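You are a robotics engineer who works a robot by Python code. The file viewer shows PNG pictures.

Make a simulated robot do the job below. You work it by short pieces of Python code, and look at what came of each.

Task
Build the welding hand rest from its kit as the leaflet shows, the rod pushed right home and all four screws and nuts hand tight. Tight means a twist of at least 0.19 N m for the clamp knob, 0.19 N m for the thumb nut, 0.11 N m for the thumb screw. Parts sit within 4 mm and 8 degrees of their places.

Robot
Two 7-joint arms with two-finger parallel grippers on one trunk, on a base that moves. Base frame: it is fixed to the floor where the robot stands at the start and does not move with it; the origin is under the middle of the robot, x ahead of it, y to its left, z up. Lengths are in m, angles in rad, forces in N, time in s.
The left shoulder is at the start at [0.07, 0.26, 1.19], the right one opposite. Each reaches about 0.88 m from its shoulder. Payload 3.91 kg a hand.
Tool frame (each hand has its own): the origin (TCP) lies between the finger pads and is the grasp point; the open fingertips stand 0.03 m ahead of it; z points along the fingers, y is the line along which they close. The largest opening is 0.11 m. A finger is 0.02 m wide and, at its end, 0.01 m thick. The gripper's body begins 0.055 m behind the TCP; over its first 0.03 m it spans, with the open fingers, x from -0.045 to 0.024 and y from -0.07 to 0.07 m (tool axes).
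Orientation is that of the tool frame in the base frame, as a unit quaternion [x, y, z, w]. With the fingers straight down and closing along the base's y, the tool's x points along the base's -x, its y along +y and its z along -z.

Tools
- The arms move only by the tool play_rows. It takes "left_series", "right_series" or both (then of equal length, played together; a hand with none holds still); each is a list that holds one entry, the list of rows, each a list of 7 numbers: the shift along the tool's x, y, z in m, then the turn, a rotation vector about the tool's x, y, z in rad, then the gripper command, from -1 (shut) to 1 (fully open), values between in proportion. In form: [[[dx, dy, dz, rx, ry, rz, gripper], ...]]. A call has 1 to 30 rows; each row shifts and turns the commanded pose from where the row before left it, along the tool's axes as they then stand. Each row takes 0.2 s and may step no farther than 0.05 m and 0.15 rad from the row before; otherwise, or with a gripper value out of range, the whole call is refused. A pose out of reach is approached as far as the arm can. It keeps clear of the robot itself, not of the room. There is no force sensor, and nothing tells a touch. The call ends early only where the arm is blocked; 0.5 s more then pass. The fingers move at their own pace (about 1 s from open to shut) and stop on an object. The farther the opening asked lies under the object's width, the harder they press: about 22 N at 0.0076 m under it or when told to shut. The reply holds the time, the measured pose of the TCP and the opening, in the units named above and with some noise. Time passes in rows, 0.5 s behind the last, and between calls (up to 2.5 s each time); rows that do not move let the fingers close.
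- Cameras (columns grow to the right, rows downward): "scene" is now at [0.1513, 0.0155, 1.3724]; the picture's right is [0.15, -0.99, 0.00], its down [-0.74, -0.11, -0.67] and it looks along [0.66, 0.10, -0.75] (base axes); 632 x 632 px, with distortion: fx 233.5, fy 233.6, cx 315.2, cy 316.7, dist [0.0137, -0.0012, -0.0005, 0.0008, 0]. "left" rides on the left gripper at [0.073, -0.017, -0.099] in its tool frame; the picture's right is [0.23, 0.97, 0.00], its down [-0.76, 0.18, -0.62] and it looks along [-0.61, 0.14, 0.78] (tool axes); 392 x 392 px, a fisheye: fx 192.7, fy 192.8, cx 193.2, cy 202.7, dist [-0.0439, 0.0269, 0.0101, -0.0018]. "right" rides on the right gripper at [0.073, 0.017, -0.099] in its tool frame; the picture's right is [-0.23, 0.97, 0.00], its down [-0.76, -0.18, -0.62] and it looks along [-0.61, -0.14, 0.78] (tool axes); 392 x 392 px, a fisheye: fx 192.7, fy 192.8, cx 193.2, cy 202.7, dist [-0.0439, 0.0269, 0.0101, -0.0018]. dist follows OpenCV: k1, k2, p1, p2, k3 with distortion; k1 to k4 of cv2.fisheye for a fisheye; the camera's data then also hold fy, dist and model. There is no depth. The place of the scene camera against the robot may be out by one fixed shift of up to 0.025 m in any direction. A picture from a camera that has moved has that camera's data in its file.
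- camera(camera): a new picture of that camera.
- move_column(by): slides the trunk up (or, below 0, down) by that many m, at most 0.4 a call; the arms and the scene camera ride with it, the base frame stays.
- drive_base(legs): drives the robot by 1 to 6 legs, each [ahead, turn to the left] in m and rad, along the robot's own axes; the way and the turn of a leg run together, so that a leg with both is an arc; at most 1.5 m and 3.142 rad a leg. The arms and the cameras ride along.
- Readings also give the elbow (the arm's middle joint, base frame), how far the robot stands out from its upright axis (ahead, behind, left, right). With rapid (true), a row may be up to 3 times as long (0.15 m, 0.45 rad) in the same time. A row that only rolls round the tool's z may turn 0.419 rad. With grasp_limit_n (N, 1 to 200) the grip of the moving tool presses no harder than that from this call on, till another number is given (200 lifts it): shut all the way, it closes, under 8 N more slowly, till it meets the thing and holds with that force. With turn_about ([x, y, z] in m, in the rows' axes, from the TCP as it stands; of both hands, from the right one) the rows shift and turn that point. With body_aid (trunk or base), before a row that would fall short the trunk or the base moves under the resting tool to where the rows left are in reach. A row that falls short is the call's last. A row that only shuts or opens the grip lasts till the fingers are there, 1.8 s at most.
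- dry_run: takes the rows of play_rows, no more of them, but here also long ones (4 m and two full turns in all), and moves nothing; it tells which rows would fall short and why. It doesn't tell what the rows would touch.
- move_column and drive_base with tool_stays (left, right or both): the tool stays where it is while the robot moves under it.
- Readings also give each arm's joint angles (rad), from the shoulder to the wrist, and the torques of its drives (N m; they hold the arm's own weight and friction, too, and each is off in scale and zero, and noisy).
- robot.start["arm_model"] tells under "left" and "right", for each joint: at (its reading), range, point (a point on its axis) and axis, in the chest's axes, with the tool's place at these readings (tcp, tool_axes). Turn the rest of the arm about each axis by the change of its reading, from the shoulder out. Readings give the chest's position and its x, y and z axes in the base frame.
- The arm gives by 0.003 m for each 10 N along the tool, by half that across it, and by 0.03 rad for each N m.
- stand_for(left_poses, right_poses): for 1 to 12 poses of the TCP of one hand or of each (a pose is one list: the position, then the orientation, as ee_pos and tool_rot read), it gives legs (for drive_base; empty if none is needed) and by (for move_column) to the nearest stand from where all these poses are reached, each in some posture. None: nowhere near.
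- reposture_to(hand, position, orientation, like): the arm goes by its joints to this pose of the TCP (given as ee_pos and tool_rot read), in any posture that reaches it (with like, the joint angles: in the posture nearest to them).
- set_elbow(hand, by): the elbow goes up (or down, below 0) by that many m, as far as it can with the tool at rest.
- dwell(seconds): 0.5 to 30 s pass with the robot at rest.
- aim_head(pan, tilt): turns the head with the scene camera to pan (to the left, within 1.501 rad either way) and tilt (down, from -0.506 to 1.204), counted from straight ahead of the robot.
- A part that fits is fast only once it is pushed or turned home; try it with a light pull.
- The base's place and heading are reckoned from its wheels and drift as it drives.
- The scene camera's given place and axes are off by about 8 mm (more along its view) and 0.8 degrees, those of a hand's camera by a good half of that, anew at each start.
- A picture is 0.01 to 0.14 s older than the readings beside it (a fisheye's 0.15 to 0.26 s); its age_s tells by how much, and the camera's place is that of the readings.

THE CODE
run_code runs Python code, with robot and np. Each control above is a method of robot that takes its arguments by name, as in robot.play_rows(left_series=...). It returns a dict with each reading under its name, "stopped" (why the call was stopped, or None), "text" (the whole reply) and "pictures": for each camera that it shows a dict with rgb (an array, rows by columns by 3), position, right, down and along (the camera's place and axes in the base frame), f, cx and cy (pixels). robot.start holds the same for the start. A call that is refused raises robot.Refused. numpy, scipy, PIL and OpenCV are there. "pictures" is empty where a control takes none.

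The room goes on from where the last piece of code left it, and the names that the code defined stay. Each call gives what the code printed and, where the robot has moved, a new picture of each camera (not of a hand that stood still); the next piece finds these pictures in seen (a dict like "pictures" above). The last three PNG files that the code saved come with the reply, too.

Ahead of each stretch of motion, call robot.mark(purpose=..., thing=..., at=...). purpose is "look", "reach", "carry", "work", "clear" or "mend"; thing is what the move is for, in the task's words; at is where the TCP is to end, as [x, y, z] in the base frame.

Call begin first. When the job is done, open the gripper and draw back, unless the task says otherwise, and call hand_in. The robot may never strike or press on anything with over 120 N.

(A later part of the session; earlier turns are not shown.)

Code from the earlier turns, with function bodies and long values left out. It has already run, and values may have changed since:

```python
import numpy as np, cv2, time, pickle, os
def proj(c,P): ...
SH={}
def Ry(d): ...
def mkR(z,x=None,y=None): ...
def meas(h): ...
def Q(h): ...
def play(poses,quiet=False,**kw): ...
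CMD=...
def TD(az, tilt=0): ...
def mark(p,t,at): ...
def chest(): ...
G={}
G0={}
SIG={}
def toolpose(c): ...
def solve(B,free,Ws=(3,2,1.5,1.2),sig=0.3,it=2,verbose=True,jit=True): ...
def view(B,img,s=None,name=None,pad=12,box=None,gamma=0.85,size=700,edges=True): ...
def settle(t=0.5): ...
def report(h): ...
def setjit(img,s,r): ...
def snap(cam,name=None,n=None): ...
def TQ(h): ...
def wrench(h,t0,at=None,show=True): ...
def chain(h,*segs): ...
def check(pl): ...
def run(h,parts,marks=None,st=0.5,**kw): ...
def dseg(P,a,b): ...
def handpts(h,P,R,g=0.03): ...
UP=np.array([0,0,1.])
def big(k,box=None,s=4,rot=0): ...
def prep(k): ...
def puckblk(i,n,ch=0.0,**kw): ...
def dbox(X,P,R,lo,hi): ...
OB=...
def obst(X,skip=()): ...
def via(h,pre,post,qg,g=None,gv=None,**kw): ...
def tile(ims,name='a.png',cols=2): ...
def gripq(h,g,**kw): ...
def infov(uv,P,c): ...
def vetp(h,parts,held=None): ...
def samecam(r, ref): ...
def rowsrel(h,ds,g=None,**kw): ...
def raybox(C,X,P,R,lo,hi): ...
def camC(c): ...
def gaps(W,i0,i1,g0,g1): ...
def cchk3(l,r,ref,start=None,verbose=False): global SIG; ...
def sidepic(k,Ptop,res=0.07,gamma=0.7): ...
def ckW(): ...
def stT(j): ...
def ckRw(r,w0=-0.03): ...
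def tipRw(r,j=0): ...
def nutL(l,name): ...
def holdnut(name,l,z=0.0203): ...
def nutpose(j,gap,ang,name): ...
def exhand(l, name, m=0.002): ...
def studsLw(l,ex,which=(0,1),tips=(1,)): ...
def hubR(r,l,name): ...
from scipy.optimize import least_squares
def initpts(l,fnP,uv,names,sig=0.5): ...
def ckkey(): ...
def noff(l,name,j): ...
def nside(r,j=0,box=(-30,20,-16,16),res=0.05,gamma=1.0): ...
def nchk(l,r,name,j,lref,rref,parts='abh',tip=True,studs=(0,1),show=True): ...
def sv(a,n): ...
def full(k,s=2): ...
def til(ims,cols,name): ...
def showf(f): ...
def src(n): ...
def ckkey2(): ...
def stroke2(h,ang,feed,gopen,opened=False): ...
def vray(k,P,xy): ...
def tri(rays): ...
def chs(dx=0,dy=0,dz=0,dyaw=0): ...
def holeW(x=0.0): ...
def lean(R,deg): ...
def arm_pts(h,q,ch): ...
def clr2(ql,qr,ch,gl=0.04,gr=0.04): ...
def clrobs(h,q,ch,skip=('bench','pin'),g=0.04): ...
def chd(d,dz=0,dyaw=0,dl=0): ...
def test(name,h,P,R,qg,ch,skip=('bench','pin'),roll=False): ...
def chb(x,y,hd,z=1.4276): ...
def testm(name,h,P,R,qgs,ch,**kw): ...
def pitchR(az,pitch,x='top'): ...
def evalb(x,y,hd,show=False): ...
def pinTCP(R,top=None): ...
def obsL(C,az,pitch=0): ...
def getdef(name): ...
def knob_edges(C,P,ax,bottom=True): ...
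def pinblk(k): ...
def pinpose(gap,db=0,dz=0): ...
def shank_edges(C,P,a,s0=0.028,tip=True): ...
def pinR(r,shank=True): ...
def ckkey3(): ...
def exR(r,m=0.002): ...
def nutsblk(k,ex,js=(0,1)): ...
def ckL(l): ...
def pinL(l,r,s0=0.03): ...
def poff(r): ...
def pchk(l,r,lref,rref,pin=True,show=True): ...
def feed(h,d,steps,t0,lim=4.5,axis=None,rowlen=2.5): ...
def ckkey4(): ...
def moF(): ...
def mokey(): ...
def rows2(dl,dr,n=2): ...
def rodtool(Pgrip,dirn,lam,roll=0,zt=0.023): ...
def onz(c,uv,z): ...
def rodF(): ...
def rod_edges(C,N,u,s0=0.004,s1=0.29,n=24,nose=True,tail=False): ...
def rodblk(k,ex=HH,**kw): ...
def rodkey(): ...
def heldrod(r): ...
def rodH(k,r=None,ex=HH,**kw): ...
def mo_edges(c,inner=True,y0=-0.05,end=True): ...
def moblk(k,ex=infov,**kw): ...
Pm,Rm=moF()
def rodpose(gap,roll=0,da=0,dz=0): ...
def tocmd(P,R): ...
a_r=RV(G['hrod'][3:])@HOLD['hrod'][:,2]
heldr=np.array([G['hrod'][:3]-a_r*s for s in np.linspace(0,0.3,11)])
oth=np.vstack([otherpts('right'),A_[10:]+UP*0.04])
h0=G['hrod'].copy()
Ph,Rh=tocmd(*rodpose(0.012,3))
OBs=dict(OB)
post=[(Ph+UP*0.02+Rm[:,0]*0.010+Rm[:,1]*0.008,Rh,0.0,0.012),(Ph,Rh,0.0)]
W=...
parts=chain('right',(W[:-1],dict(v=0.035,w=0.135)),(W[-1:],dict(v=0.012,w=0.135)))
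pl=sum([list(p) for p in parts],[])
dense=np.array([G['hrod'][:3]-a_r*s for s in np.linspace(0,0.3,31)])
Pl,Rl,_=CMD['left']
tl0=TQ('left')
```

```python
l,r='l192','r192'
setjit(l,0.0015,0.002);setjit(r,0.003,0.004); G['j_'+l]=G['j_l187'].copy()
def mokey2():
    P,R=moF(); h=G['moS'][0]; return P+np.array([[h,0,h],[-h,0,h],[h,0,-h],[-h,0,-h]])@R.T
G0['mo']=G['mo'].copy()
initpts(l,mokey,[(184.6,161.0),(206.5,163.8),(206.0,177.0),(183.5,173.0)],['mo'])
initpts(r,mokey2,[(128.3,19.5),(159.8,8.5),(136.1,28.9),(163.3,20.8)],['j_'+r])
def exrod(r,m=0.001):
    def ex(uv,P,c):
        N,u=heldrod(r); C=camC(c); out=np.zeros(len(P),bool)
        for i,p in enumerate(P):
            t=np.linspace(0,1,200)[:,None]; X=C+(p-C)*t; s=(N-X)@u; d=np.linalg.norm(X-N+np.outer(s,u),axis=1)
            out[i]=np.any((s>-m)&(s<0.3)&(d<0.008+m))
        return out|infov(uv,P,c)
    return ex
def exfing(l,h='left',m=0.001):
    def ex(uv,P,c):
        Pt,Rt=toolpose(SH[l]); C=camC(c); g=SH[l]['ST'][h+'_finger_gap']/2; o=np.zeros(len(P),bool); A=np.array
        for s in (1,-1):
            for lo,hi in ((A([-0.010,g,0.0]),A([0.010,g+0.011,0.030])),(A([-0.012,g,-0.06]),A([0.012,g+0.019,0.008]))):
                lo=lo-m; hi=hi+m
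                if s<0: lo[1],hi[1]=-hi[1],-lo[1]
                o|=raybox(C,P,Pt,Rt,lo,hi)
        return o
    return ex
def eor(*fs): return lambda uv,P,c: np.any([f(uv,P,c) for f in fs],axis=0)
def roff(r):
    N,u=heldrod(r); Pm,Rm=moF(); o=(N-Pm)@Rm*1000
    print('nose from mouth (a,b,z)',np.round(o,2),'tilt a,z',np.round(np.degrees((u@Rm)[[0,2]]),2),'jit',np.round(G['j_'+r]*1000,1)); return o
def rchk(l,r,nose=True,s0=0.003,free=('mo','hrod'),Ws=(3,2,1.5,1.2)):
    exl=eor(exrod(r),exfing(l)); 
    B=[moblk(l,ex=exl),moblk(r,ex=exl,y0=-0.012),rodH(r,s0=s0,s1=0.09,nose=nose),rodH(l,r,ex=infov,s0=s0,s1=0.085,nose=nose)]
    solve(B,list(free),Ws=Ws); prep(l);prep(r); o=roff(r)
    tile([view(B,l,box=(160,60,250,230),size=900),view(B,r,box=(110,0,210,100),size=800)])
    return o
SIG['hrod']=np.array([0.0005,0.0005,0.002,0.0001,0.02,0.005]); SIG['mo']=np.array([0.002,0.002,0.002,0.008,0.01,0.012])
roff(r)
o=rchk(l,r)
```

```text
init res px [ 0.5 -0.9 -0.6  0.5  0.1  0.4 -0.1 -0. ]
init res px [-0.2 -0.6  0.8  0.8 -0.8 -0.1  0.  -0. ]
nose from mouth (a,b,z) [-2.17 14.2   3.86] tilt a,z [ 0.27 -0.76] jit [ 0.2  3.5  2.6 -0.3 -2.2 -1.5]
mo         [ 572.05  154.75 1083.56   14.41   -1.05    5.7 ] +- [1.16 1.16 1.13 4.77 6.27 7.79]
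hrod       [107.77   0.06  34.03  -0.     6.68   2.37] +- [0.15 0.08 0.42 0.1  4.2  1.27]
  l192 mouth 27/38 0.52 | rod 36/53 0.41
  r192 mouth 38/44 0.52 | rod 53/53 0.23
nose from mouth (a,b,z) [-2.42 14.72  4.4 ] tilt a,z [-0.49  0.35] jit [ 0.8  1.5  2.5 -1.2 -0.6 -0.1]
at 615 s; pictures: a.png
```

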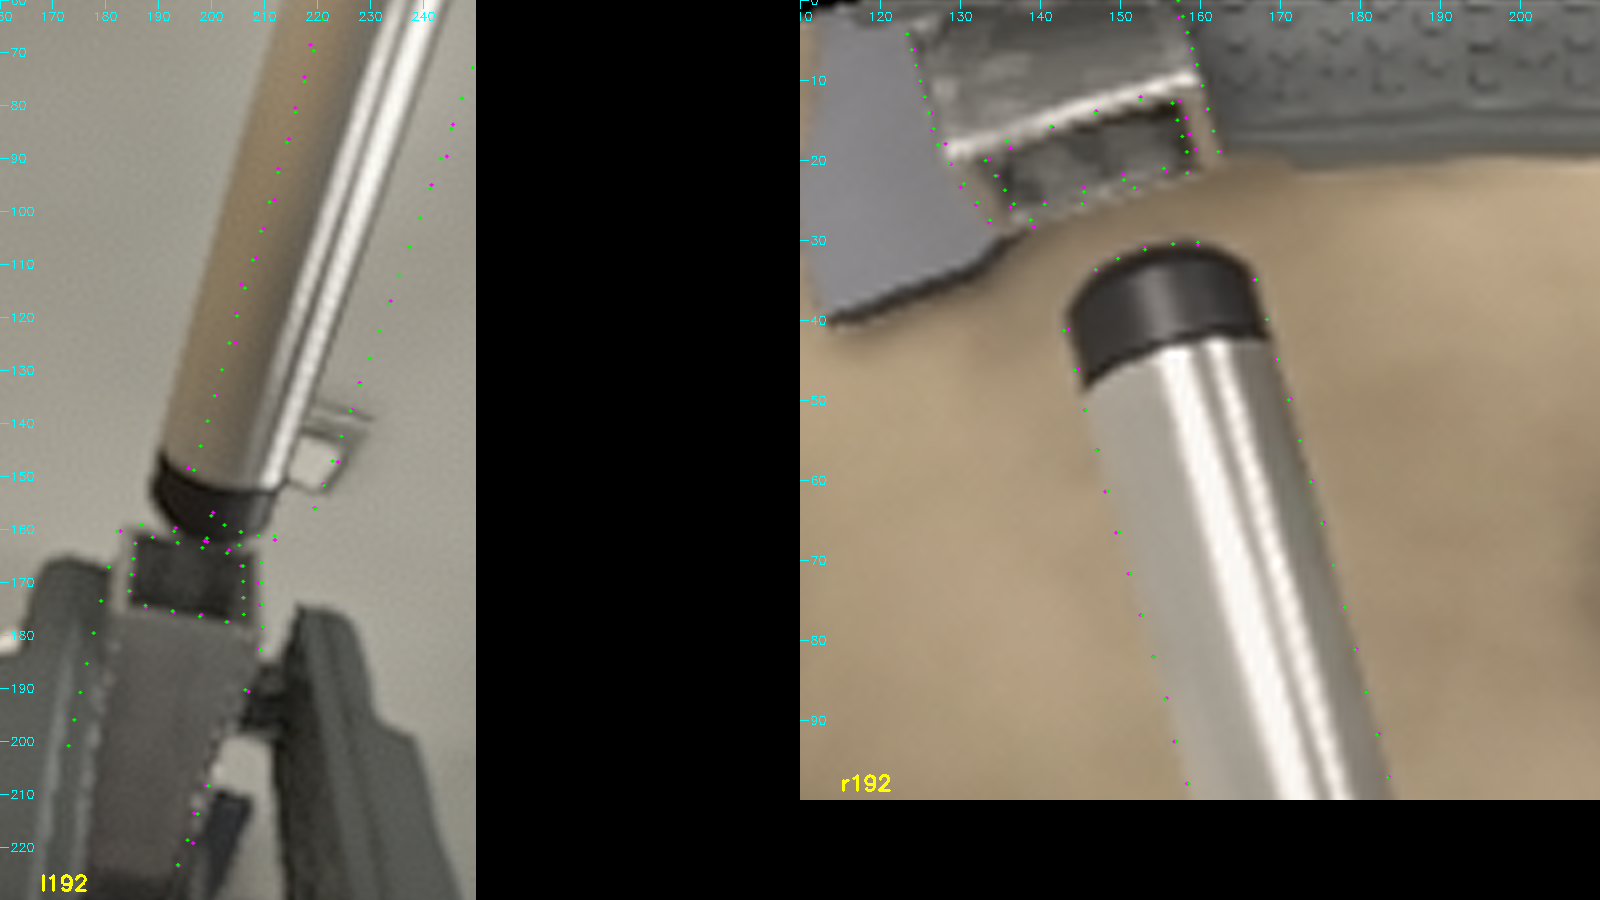

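```python
def initm(items,names,sig=0.6):
    x0=np.concatenate([G[n] for n in names]); ln=np.cumsum([0]+[len(G[n]) for n in names])
    def f(x):
        for i,n in enumerate(names): G[n]=x[ln[i]:ln[i+1]].copy()
        for k,_,_ in items: prep(k)
        r=[((proj(SH[k],fn())-np.array(uv,float))/sig).ravel() for k,fn,uv in items]
        return np.concatenate(r+[(G[n]-G0[n])/np.maximum(SIG[n],1e-6) for n in names])
    s=least_squares(f,x0,x_scale=1e-3); r=f(s.x); n=sum(np.size(uv) for _,_,uv in items); print('init res px',np.round(r[:n]*sig,1))
G['hrod']=G0['hrod'].copy(); G['mo']=G0['mo'].copy()
band=lambda: (lambda N,u: np.array([N-u*0.0095]))(*heldrod(r))
initm([(l,mokey,[(184.6,161.0),(206.5,163.8),(206.0,177.0),(183.5,173.0)]),(r,mokey2,[(128.3,19.5),(159.8,8.5),(136.1,28.9),(163.3,20.8)]),(l,band,[(202.0,148.0)])],['mo','j_'+r])
roff(r)
o=rchk(l,r,Ws=(4,3,2,1.5,1.2))
```

```text
init res px [ 0.9 -0.1 -1.   1.2 -0.2  1.   0.4  0.6 -1.   0.2  1.   0.9 -1.2  1.   0.5  0.6  0.  -2.6]
nose from mouth (a,b,z) [-2.01 11.79 -0.5 ] tilt a,z [-0.12 -0.4 ] jit [ 1.1 -1.9 -1.7  0.4 -1.4  1.4]
mo         [ 573.66  153.51 1084.52    9.74   -9.39   -2.47] +- [1.14 1.14 1.13 4.42 6.1  8.55]
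hrod       [107.8    0.02  34.34  -0.    -0.06   1.43] +- [0.15 0.08 0.42 0.1  3.95 1.26]
  l192 mouth 25/38 0.48 | rod 53/53 0.29
  r192 mouth 37/44 0.64 | rod 53/53 0.23
nose from mouth (a,b,z) [-1.82 12.3  -0.74] tilt a,z [-0.21 -0.34] jit [ 3.2 -2.3 -1.4 -0.4  0.7 -3.6]
at 615 s; pictures: a.png
```

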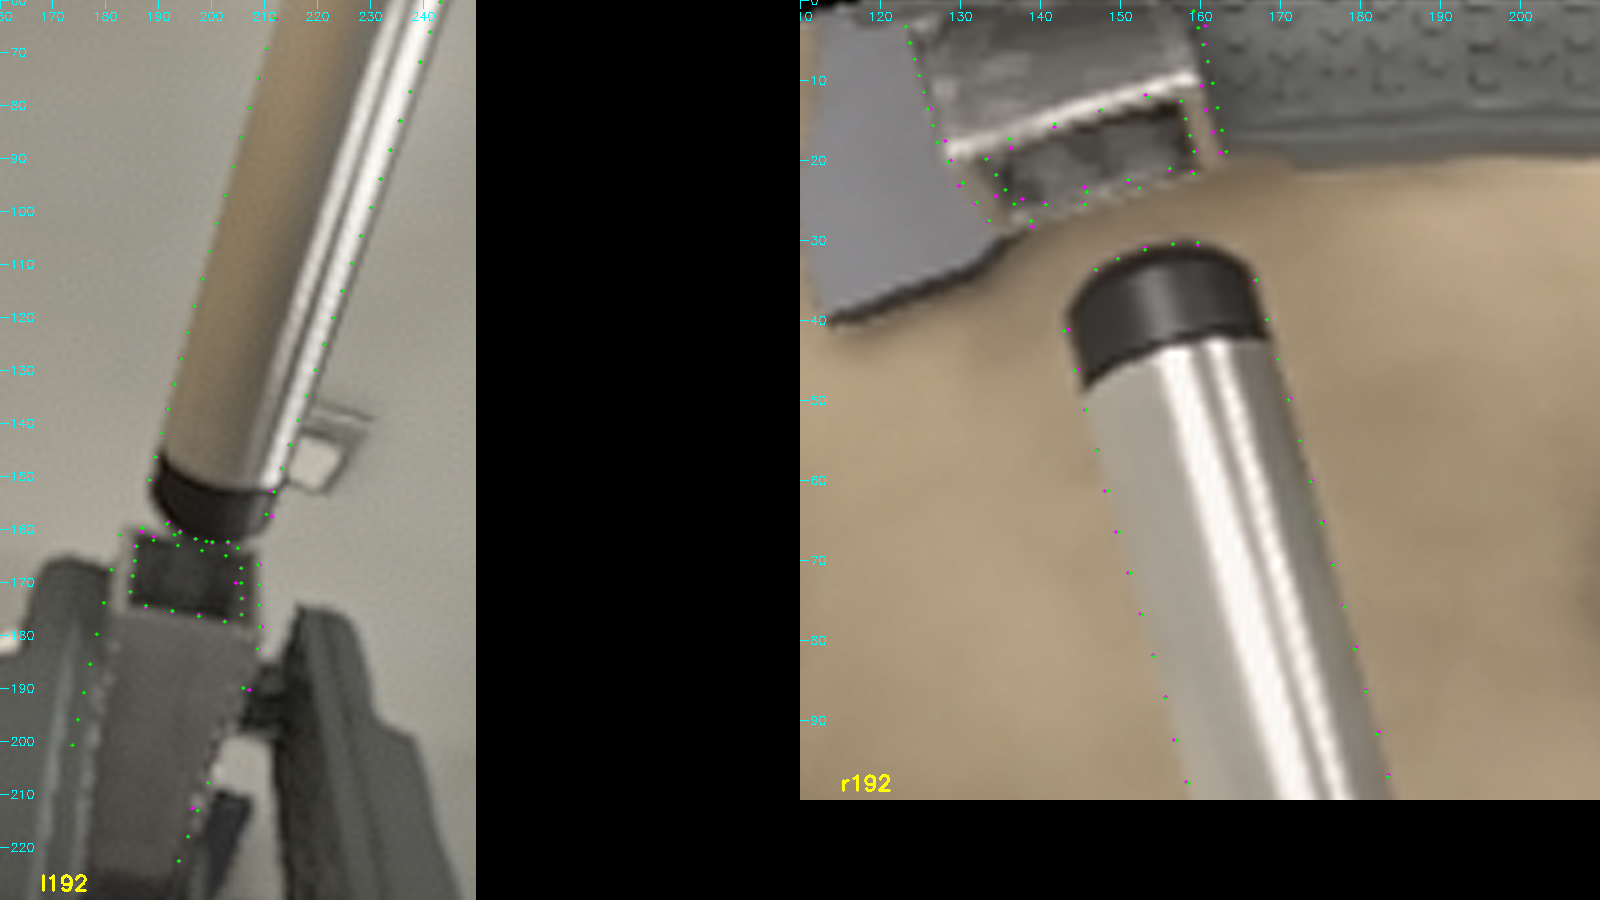

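```python
Rp=moF()[1]
mark('carry','rod',CMD['right'][0]-0.01*Rp[:,1])
rowsrel('right',[(1.0,-3,0.4),(1.8,-6.5,0.7),(2.0,-10,0.7)])
settle(); report('right')
snap('left','l193');snap('right','r193')
l,r='l193','r193'
setjit(l,0.0015,0.002);setjit(r,0.003,0.004); samecam(l,'l192'); setjit(l,0.0015,0.002); G['j_'+r]=G['j_r192'].copy()
G0['hrod']=G['hrod'].copy(); G0['mo']=G['mo'].copy()
o=rchk(l,r,nose=False,Ws=(3,2,1.5,1.2))
```

```text
right P [0.5894 0.2698 1.1067] err mm [-1.7 -1.  -0.3] (read [-1.4 -1.6  0.9] ) rot err deg [ 0.23 -0.04  0.19] gap 0.015 
   q [ 1.69 -0.16 -2.    1.28 -1.24  0.36  1.95] tq [24.48  0.99  7.09 -1.8  -0.09  0.22 -0.01]
mo         [ 574.63  151.86 1084.57    7.32  -11.97   -0.02] +- [1.14 1.15 1.13 4.97 7.26 9.27]
hrod       [107.8    0.05  34.31  -0.    -1.2    0.79] +- [0.5  0.08 0.46 0.1  4.24 1.28]
  l193 mouth 18/38 0.43 | rod 48/48 0.17
  r193 mouth 23/44 0.66 | rod 48/48 0.24
nose from mouth (a,b,z) [ 0.9   2.23 -0.54] tilt a,z [-0.22 -0.5 ] jit [ 3.8 -3.7 -1.  -1.7  0.1 -1.9]
at 617 s; pictures: scene, right, a.png
```

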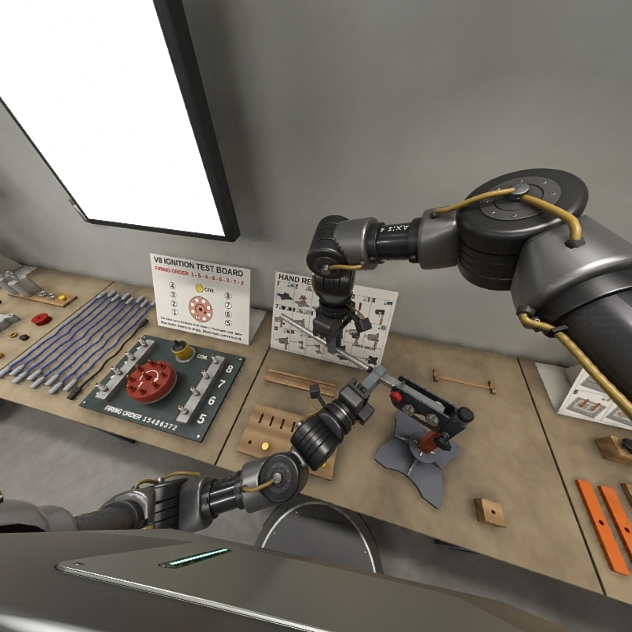

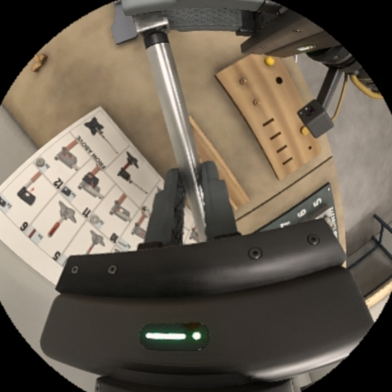

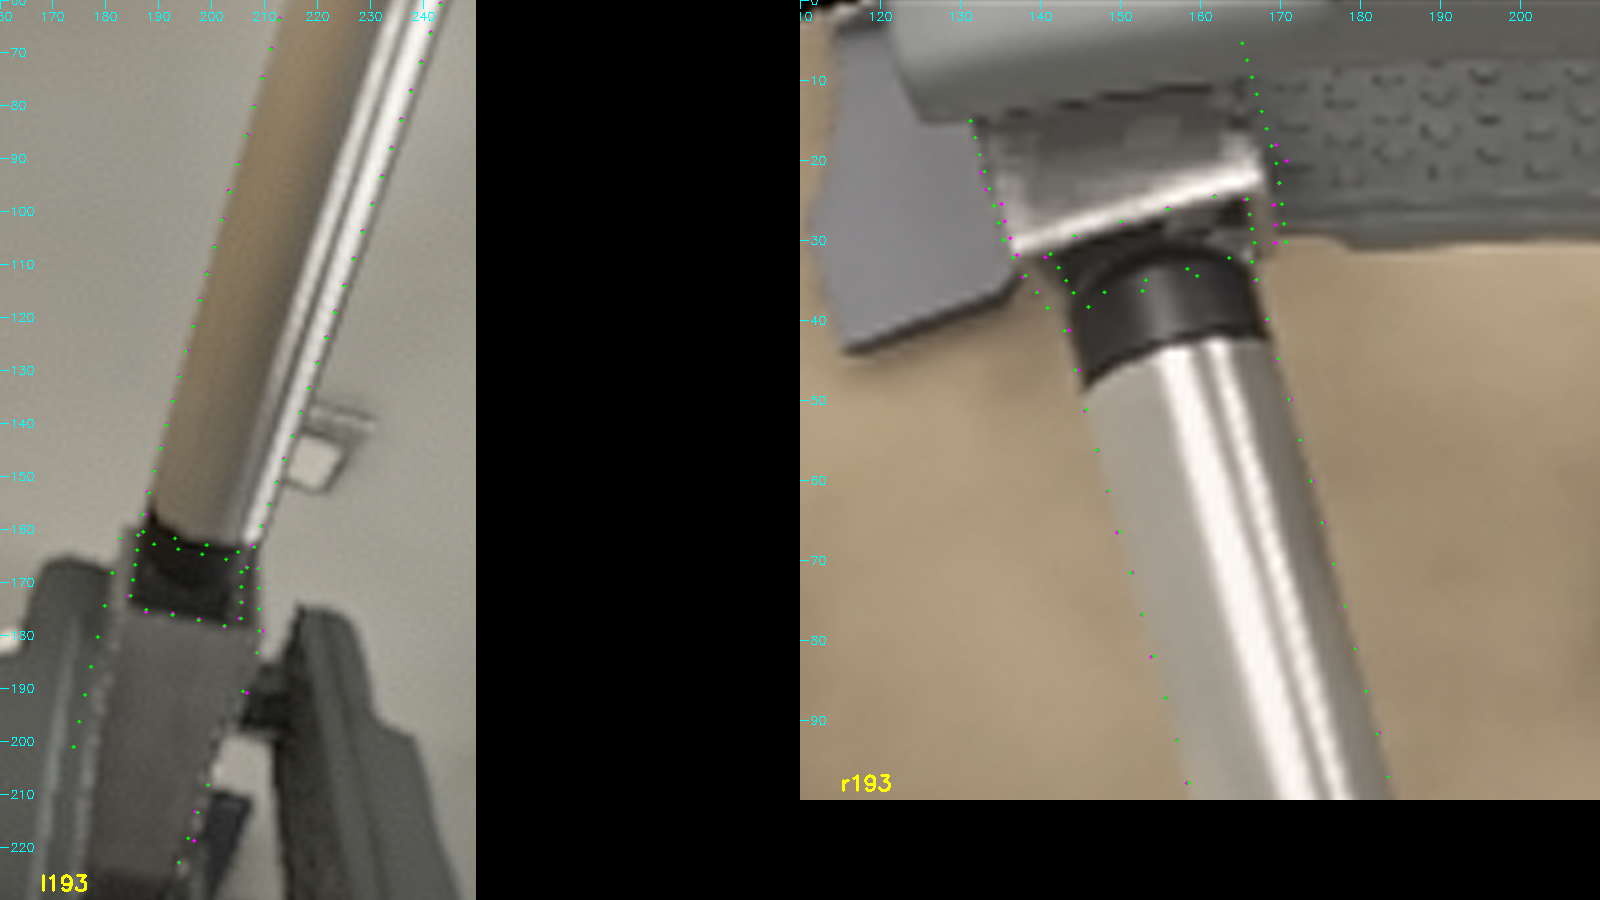

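```python
Rp=moF()[1]
t0=TQ('right')
mark('work','rod',CMD['right'][0]-0.07*Rp[:,1])
def feed2(steps,lim=5,rowlen=2.5):
    for s in steps:
        s=np.array(s,float); n=max(1,int(np.ceil(np.linalg.norm(s)/rowlen)))
        rowsrel('right',[tuple(s*(i+1)/n) for i in range(n)])
        wl=wrench('left',tl0,show=False)[:3]@Rp; wr=wrench('right',t0,show=False); 
        print('left',np.round(wl,1),'right',np.round(wr[:3]@Rp,1),np.round(wr[3:]@Rp,2),'err',np.round((meas('right')[0]-CMD['right'][0])@Rp*1000,1))
        if np.linalg.norm(wr[:3])>lim: return False
    return True
ok=feed2([(-0.5,-4.0,0.5),(0,-3,0),(0,-6,0)],lim=5,rowlen=2.0)
snap('left','l194');snap('right','r194')
til([big('l194',(160,110,240,210),6),big('r194',(120,0,200,100),6)],2,'a.png')
```

```text
left [ 1.6 -0.2 -1.8] right [-0.2  0.3 -1.6] [-0.    0.06  0.01] err [-1.5 -0.2  0.7]
left [ 2.4 -0.5 -1.6] right [ 0.4 -0.6 -2. ] [0.03 0.05 0.02] err [-0.5 -0.4 -0.7]
left [ 2.1 -0.8 -1.6] right [ 0.2 -0.2  0.1] [0.02 0.03 0.03] err [-0.6  0.8 -0.6]
at 620 s; pictures: scene, right, a.png
```

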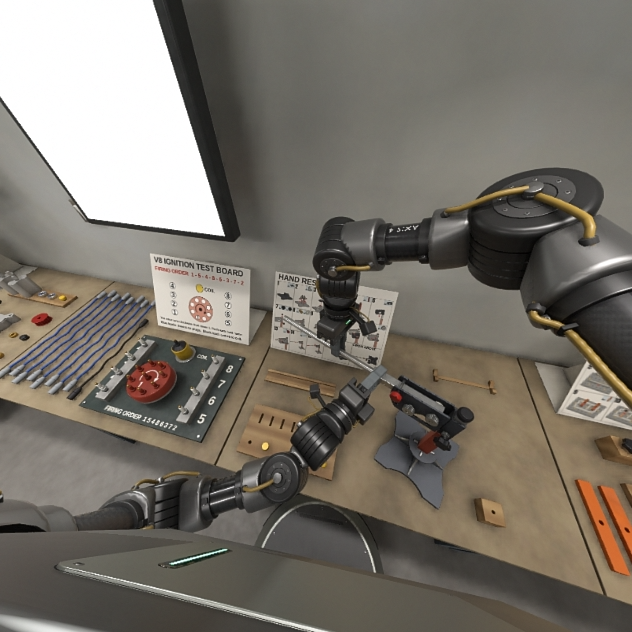

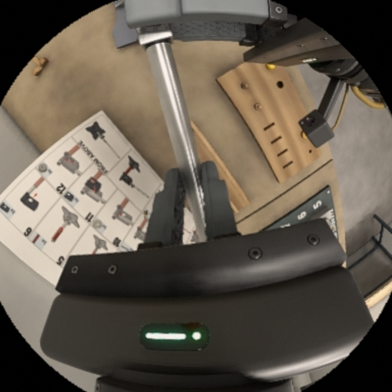

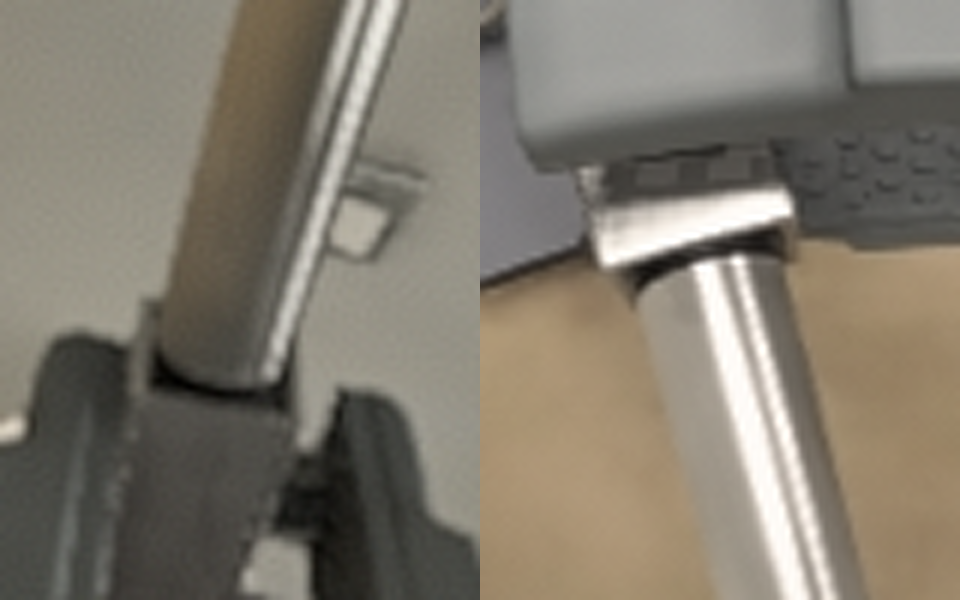

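```python
def bodypts(P,R):
    g=np.array([[x,y,z] for x in np.linspace(-.045,.024,8) for y in np.linspace(-.07,.07,15) for z in (-.055,-.085)]); return P+g@R.T
Pl,Rl,_=CMD['left'];Pr,Rr,_=CMD['right']
for s in (0.04,0.058,0.07):
    X=np.vstack([bodypts(Pr-Rp[:,1]*s,Rr),handpts('right',Pr-Rp[:,1]*s,Rr,0.015)])
    print(s,dbox(X,Pl,Rl,[-.045,-.07,-.085],[.024,.07,-.055]).min(),dbox(X,Pl,Rl,[0.04,-.047,-.13],[.106,.013,-.08]).min())
try: check({'right':[(Pr-Rp[:,1]*s,Rr,0.0) for s in (0.02,0.04,0.06,0.07)]}); print('dry ok')
except Exception as e: print(str(e)[:400])
```

```text
0.04 0.03078377624452964 0.06685852925361177
0.058 0.018188479532775213 0.06666149680606359
0.07 0.016535390274291285 0.06743097557374583
dry ok
at 620 s; pictures: scene
```

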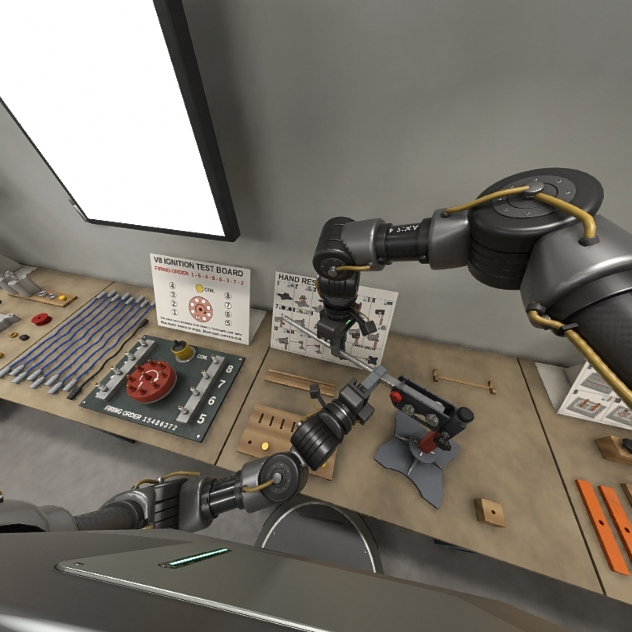

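```python
bs=CMD['right'][0].copy()
ok=feed2([(0,-8,0),(0,-8,0),(0,-8,0),(0,-7,0),(0,-6,0),(0,-5,0),(0,-5,0),(0,-4,0)],lim=7,rowlen=4.0)
print('fed',(CMD['right'][0]-bs)@Rp*1000)
snap('left','l195');snap('right','r195')
til([big('l195',(150,40,270,220),4),big('r195',(120,40,240,220),4)],2,'a.png')
```

```text
left [ 0.4  0.2 -1.4] right [ 0.1 -1.4  1.4] [-0.    0.02  0.06] err [ 0.7  0.6 -0.1]
left [-0.4  0.1 -1.3] right [ 0.8 -1.2 -0.9] [0.01 0.02 0.12] err [-0.6 -0.4 -0.7]
left [ 0.6 -0.2 -2. ] right [ 2.2 -1.1  1.1] [ 0.03 -0.04  0.14] err [ 1.3  0.6 -0.2]
left [ 0.3 -0.6 -1.5] right [ 2.  -0.9  1.2] [ 0.04 -0.06  0.13] err [0.7 1.2 1.5]
left [ 0.4  0.  -1.4] right [0.6 0.1 0. ] [ 0.04 -0.05  0.04] err [1.1 1.2 1.3]
left [-0.1 -0.1 -2. ] right [ 0.5 -1.3  1.4] [ 0.01 -0.04  0.11] err [-0.  -0.2  1.5]
left [ 1.9 -0.6 -2.6] right [-0.8 -0.4  0.9] [ 0.03 -0.01  0.07] err [-1.4 -0.1  1.5]
left [-1.   0.2 -1.8] right [ 1.6 -1.5  1.4] [ 0.03 -0.1   0.1 ] err [ 0.6 -0.3  0.1]
fed [  0. -51.  -0.]
at 626 s; pictures: scene, right, a.png
```

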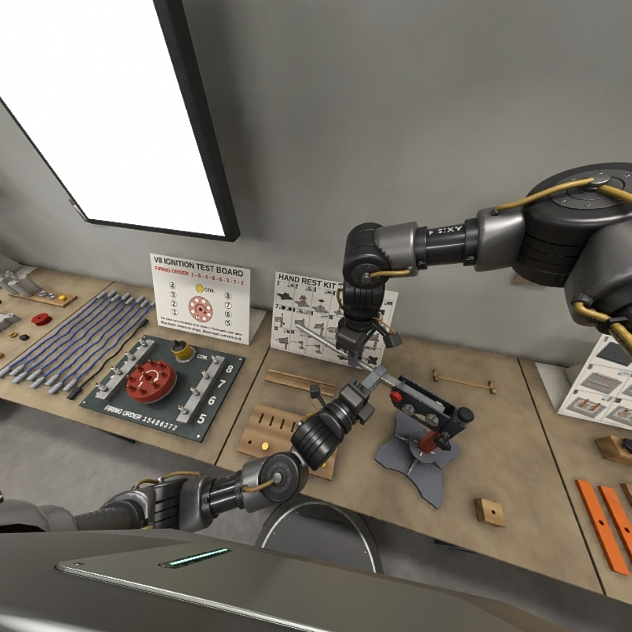

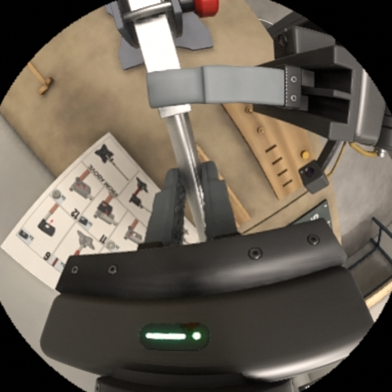

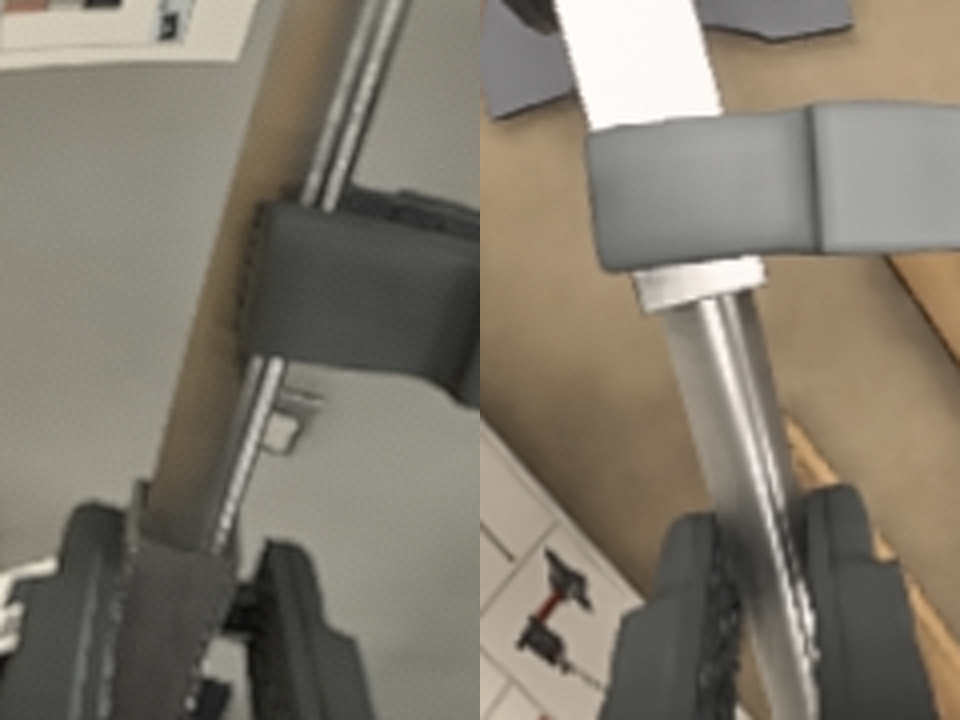

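```python
ok=feed2([(0,-3,0)]*6,lim=6,rowlen=3.0)
print('fed',(CMD['right'][0]-bs)@Rp*1000)
snap('left','l196');snap('right','r196')
til([big('l196',(150,40,270,220),4),big('r196',(120,40,240,220),4)],2,'a.png')
```

```text
left [ 0.6 -0.6 -1.8] right [ 0.4 -1.   1.7] [ 0.   -0.01  0.07] err [ 0.5 -0.3 -0.8]
left [ 0.4 -0.4 -2.1] right [-0.4 -0.7 -0.3] [-0.01 -0.02 -0.01] err [-1.7  0.3 -0.2]
left [ 1.6 -0.3 -2.1] right [-1.4 -1.8 -0.1] [ 0.04 -0.08 -0.  ] err [-0.7  1.3 -0.3]
left [ 5.1  1.3 -3.1] right [ 0.1 -7.2 -1.5] [0.01 0.01 0.01] err [0.  2.8 1.2]
fed [ -0. -63.  -0.]
at 629 s; pictures: scene, right, a.png
```

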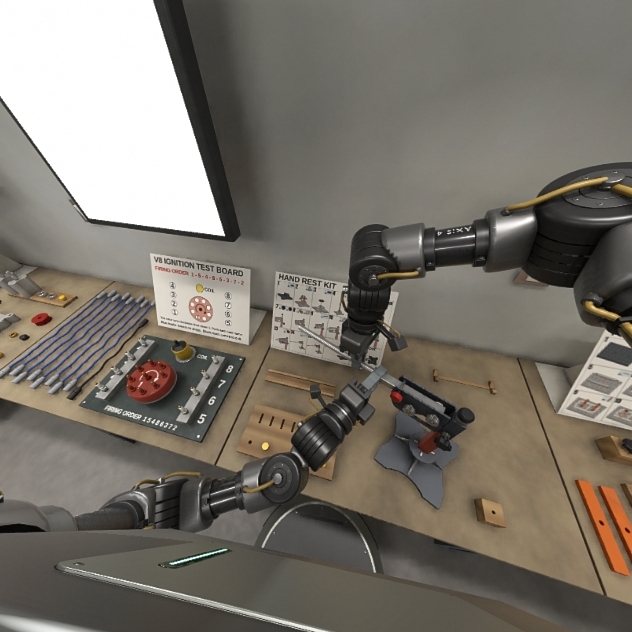

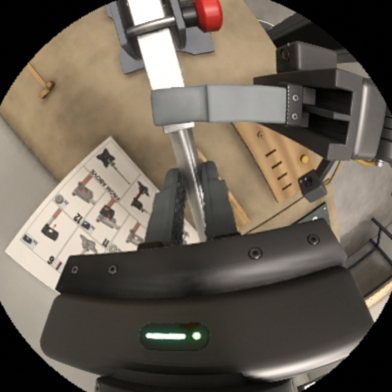

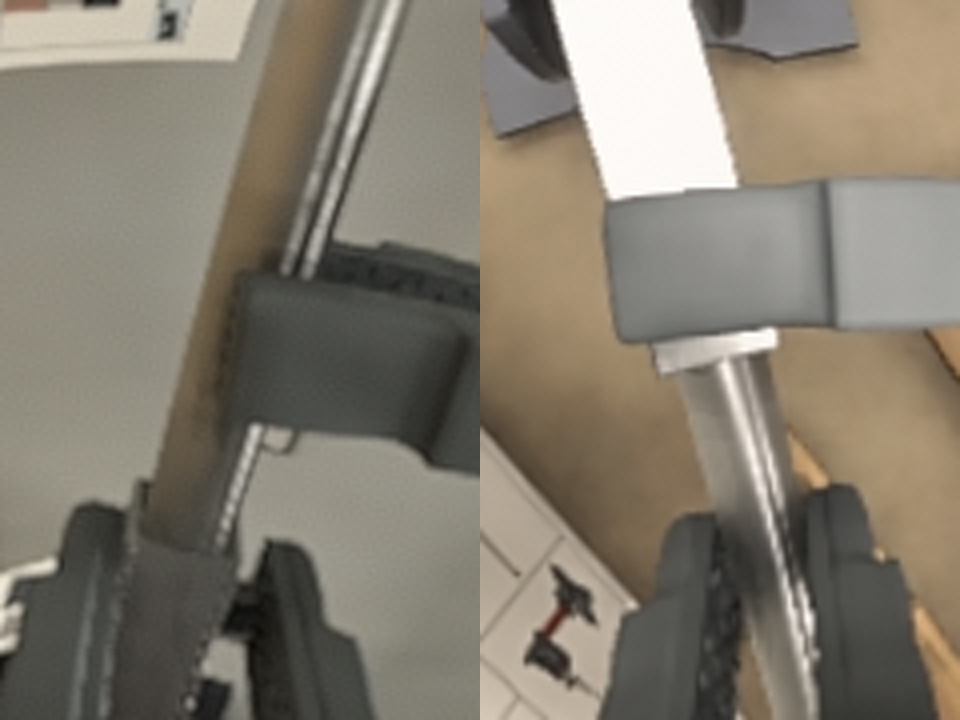

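```python
ks=['r196']
for i in range(2):
    rows2((-0.4,1.5,0.2),(0,-1.0,0))
    wl=wrench('left',tl0,show=False)[:3]@Rp; wr=wrench('right',t0,show=False)[:3]@Rp
    print('left',np.round(wl,1),'right',np.round(wr,1),'err',np.round((meas('right')[0]-CMD['right'][0])@Rp*1000,1))
    k='r%d'%(197+i);snap('right',k);ks.append(k)
    if wr[1]<-14 or wr[1]+wl[1]<-10: break
snap('left','l198')
til([big(k,(150,110,210,150),9) for k in ks]+[big(k,(170,130,230,190),6) for k in ('l196','l198')],3,'a.png')
```

```text
left [ 1.7  4.7 -2.7] right [  2.2 -11.2   0.6] err [0.1 3.6 1.1]
left [ 8.1  6.  -3.3] right [  0.4 -13.1   0.1] err [-0.4  4.5  1.2]
at 630 s; pictures: scene, a.png
```

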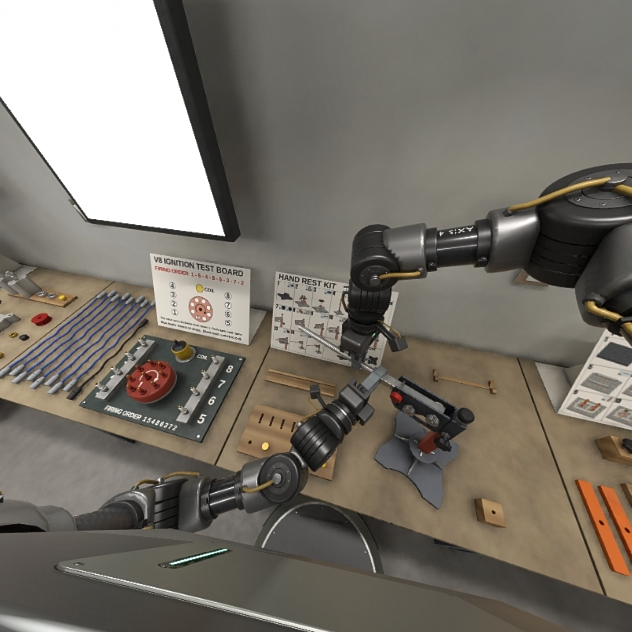

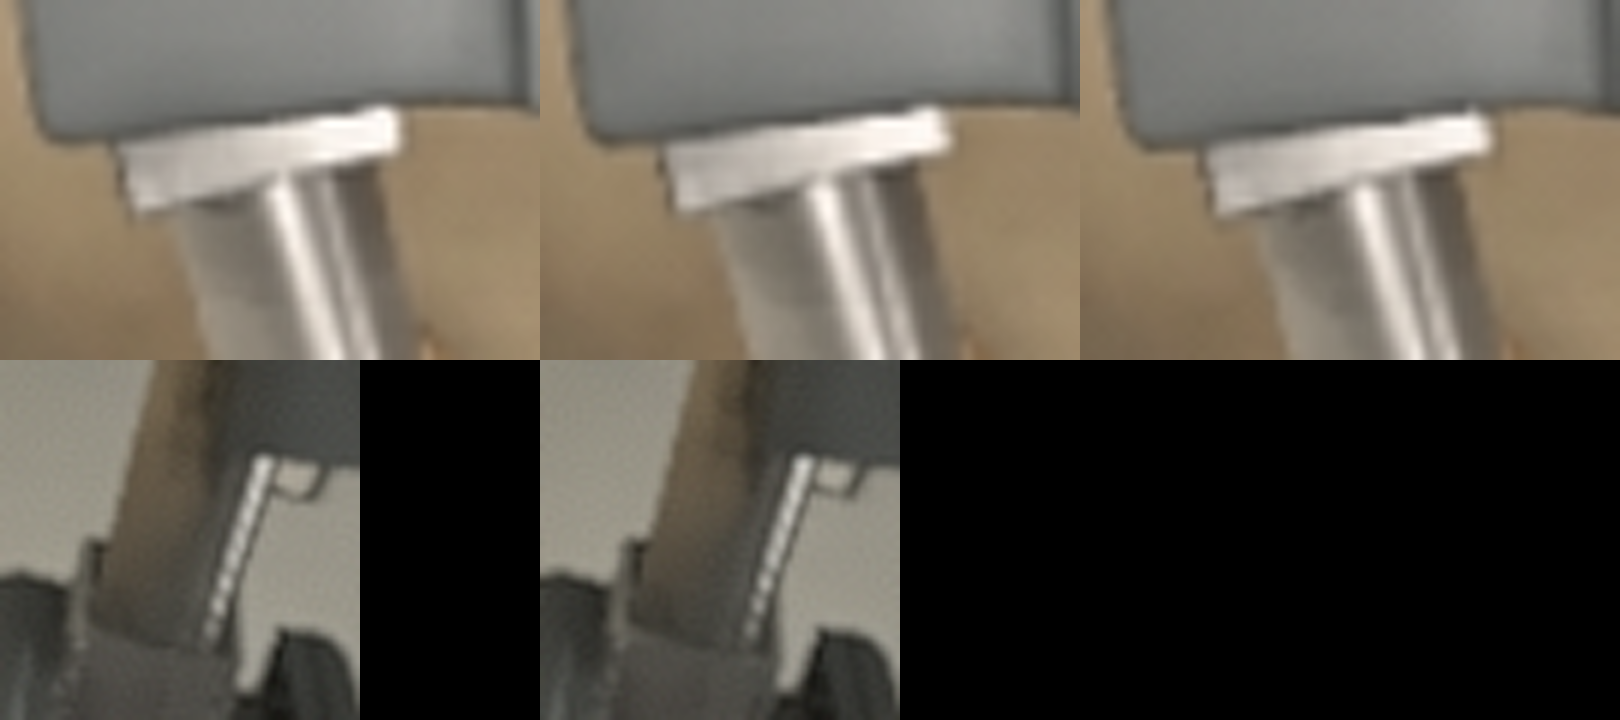

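```python
Pm,Rm=moF(); bm=Rm[:,1]; Tl=Pm+bm*0.2295; print(Tl)
OB['rod']=lambda X: dseg(X,Pm,Tl)-0.008
ch=chest()
def plugins(ln,side,gap=0.02):
    d=-bm
    if side=='near': R=mkR(d,x=-Rm[:,0])@Ry(-ln)
    elif side=='top': R=mkR(d,x=UP)@Ry(-ln)
    elif side=='far': R=mkR(d,x=Rm[:,0])@Ry(ln)
    return Tl+bm*(gap+0.012+0.005)-R[:,2]*0.025,R
gs=[[0.6,0.8,-0.8,1.4,-0.5,1.2,j] for j in (-2,0,2)]+[[1.0,0.8,-1.6,1.2,0.3,1.3,j] for j in (-2,0,2)]
for side,ln in (('near',0),('near',15),('near',25),('top',0),('top',15),('far',25)):
    P,R=plugins(ln,side); testm('%s %d %s'%(side,ln,np.round(R[:,2],1)),'left',P,R,gs,ch)
for az in (180,135,90,-90,-135):
    R=lean(TD(az),-15); testm('pick %d'%az,'left',G['plug']-UP*0.008-R[:,2]*0.025,R,[[0.5,0.8,-1.3,2.0,-1.0,-0.7,j] for j in (-2,0,2)],ch)
print(Q('left'))
```

```text
[0.5978 0.3802 1.0818]
  near 0 [-0.1 -1.   0. ] [ 1.07  0.13 -1.83  0.06 -0.    2.01  2.54] m -0.01 e 0.007 elbow [0.38 0.47 1.23] in chest [ 0.4   0.28 -0.19] obs 0.083
  near 15 [ 0.2 -1.   0. ] [ 1.07  0.48 -1.71  0.77  0.    1.51  2.56] m 0.50 e 0.000 elbow [0.31 0.58 1.25] in chest [ 0.37  0.41 -0.17] obs 0.108
  near 25 [ 0.3 -0.9  0. ] [ 0.98  0.56 -1.34  0.92 -0.68  1.23  2.03] m 0.78 e 0.000 elbow [0.28 0.6  1.24] in chest [ 0.35  0.44 -0.18] obs 0.106
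  top 0 [-0.1 -1.   0. ] [ 1.07  0.12 -1.83  0.03 -0.    2.01 -2.16] m -0.01 e 0.007 elbow [0.39 0.47 1.23] in chest [ 0.4   0.28 -0.19] obs 0.084
  top 15 [-0.1 -1.  -0.2] [ 1.27  0.34 -2.08  0.61  0.    1.65 -2.2 ] m 0.36 e 0.000 elbow [0.37 0.55 1.3 ] in chest [ 0.41  0.36 -0.12] obs 0.094
  far 25 [ 0.3 -0.9  0. ] [ 0.98  0.57 -1.34  0.92 -0.66  1.23 -1.1 ] m 0.78 e 0.000 elbow [0.28 0.6  1.24] in chest [ 0.35  0.44 -0.18] obs 0.106
  pick 180       [ 0.13  0.18 -0.99  1.83 -0.93 -1.5   1.54] m 0.51 e 0.000 elbow [0.13 0.39 1.05] in chest [ 0.13  0.3  -0.37] obs 0.164
  pick 135       [ 0.93  0.18 -1.98  1.84 -0.88 -0.83  1.79] m 0.58 e 0.000 elbow [0.35 0.48 1.19] in chest [ 0.37  0.3  -0.23] obs 0.138
  pick 90        [ 1.    0.18 -1.98  1.75 -0.89 -0.52  1.  ] m 0.58 e 0.000 elbow [0.36 0.48 1.2 ] in chest [ 0.38  0.3  -0.22] obs 0.107
  pick -90       [ 1.06 -0.32 -2.21  1.51 -1.37 -0.46 -1.54] m 0.09 e 0.000 elbow [0.42 0.31 1.23] in chest [ 0.37  0.12 -0.19] obs 0.047
  pick -135      [ 0.23  0.17 -1.34  1.78  0.01 -1.71  1.71] m 0.30 e 0.000 elbow [0.16 0.39 1.05] in chest [ 0.16  0.29 -0.37] obs 0.136
[ 0.124  0.164 -1.159  1.894  0.499 -0.278 -1.511]
at 630 s; pictures: none, as the robot has not moved
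```

```python
Rk=lean(TD(150),-22)
def plugTCP(R): return G['plug']-UP*0.0055-R[:,2]*0.0255
Pk=plugTCP(Rk); hov,Rhov=tocmd(Pk+UP*0.03,Rk)
q=testm('pick','left',hov,Rhov,[[0.6,0.3,-1.5,1.9,-0.9,-1.1,1.7]],ch)
CMDs=dict(CMD)
Pc,Rc_,_=CMD['left']; Pc=Pc-Rp[:,1]*0.002; CMD['left']=(Pc,Rc_,0.05)
pre=[(Pc-Rc_[:,2]*0.05,Rc_,0.05,0.02)]
post=[(hov+UP*0.035,Rhov,0.034,0.02),(hov,Rhov,0.034)]
W=via('left',pre,post,q,g=0.045,need=0.05,init=[(0.47,0.19,1.03),(0.42,0.20,0.97)])
W=gaps(W,2,12,0.05,0.034)
parts=chain('left',(W[:1],dict(v=0.025,w=0.135)),(W[1:],dict(v=0.04,w=0.14)))
vetp('left',parts)
CMD.update(CMDs)
```

```text
pick           [ 0.8   0.29 -1.78  1.98 -0.93 -1.07  1.91] m 0.53 e 0.000 elbow [0.3  0.5  1.16] in chest [ 0.33  0.34 -0.26] obs 0.168
   [ 0.04  0.25 -1.18  2.02  0.54 -0.26 -1.57] m 0.50 clr 0.031 [0.506 0.159 1.087] [ 0.97 -0.26 -0.  ]
   [ 0.18  0.42 -1.38  2.15  0.56 -0.45 -1.25] m 0.37 clr 0.052 [0.47  0.163 1.078] [ 0.91 -0.4  -0.15]
   [ 0.34  0.56 -1.56  2.25  0.54 -0.63 -0.9 ] m 0.26 clr 0.081 [0.433 0.177 1.06 ] [ 0.82 -0.47 -0.33]
   [ 0.51  0.63 -1.71  2.3   0.43 -0.78 -0.47] m 0.21 clr 0.102 [0.409 0.188 1.04 ] [ 0.71 -0.5  -0.49]
   [ 0.69  0.62 -1.82  2.29  0.22 -0.9   0.05] m 0.22 clr 0.102 [0.4   0.193 1.018] [ 0.61 -0.48 -0.63]
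   [ 0.85  0.55 -1.9   2.25 -0.06 -0.98  0.62] m 0.26 clr 0.097 [0.4   0.196 0.994] [ 0.53 -0.43 -0.73]
   [ 0.96  0.44 -1.95  2.2  -0.38 -1.02  1.2 ] m 0.32 clr 0.076 [0.397 0.193 0.971] [ 0.45 -0.36 -0.81]
   [ 1.01  0.31 -1.98  2.14 -0.71 -1.02  1.78] m 0.37 clr 0.057 [0.387 0.188 0.95 ] [ 0.37 -0.29 -0.88]
   [ 1.05  0.16 -2.01  2.09 -1.04 -1.01  2.35] m 0.42 clr 0.045 [0.381 0.187 0.936] [ 0.32 -0.19 -0.93]
20 rows dry ok | end [ 0.63  0.33 -1.55  1.98 -1.03 -1.12  1.76] min margin 0.14 clr [0.02 0.03 0.04 0.05 0.05 0.07 0.08 0.09 0.1  0.1  0.1  0.1  0.1  0.09 0.08 0.06 0.05 0.05 0.02 0.01]
at 630 s; pictures: scene
```

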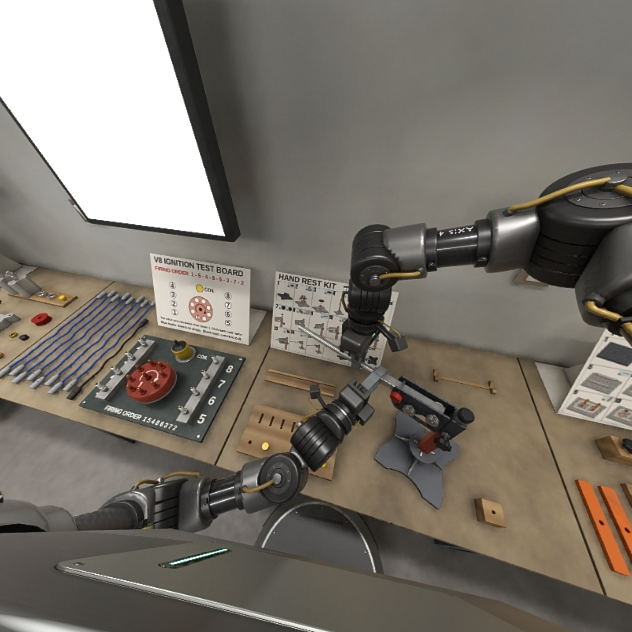

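```python
mark('clear','arm tube',W[0][0])
rows2((0,-2.0,0),(0,3.5,0))
wl=wrench('left',tl0,show=False)[:3]@Rp; wr=wrench('right',t0,show=False)[:3]@Rp; print(np.round(wl,1),np.round(wr,1))
gripq('left',0.05)
run('left',parts,{0:('clear','arm tube',W[0][0]),1:('reach','end plug',hov)})
print('right',np.round(wrench('right',t0,show=False)[:3]@Rp,1))
snap('left','l199');snap('right','r199');snap('scene','s199')
setjit('l199',0.002,0.002)
B=[puckblk('l199','plug')]
til([view(B,'l199',box=(160,120,240,200),size=700),big('r199',(150,110,210,150),9)],2,'a.png')
```

```text
[ 4.3  3.9 -2.7] [ 0.4 -9.   1.1]
left P [0.3807 0.1866 0.8985] err mm [-0.5 -0.6 -2.6] (read [-0.8 -0.9 -1.9] ) rot err deg [-0.1  -0.22 -0.11] gap 0.0342 
   q [ 0.65  0.33 -1.6   1.98 -0.98 -1.12  1.76] tq [13.61  0.35  7.34  6.84  0.49  0.07 -0.04]
right [-0.8 -3.7  0.7]
at 638 s; pictures: scene, left, a.png
```

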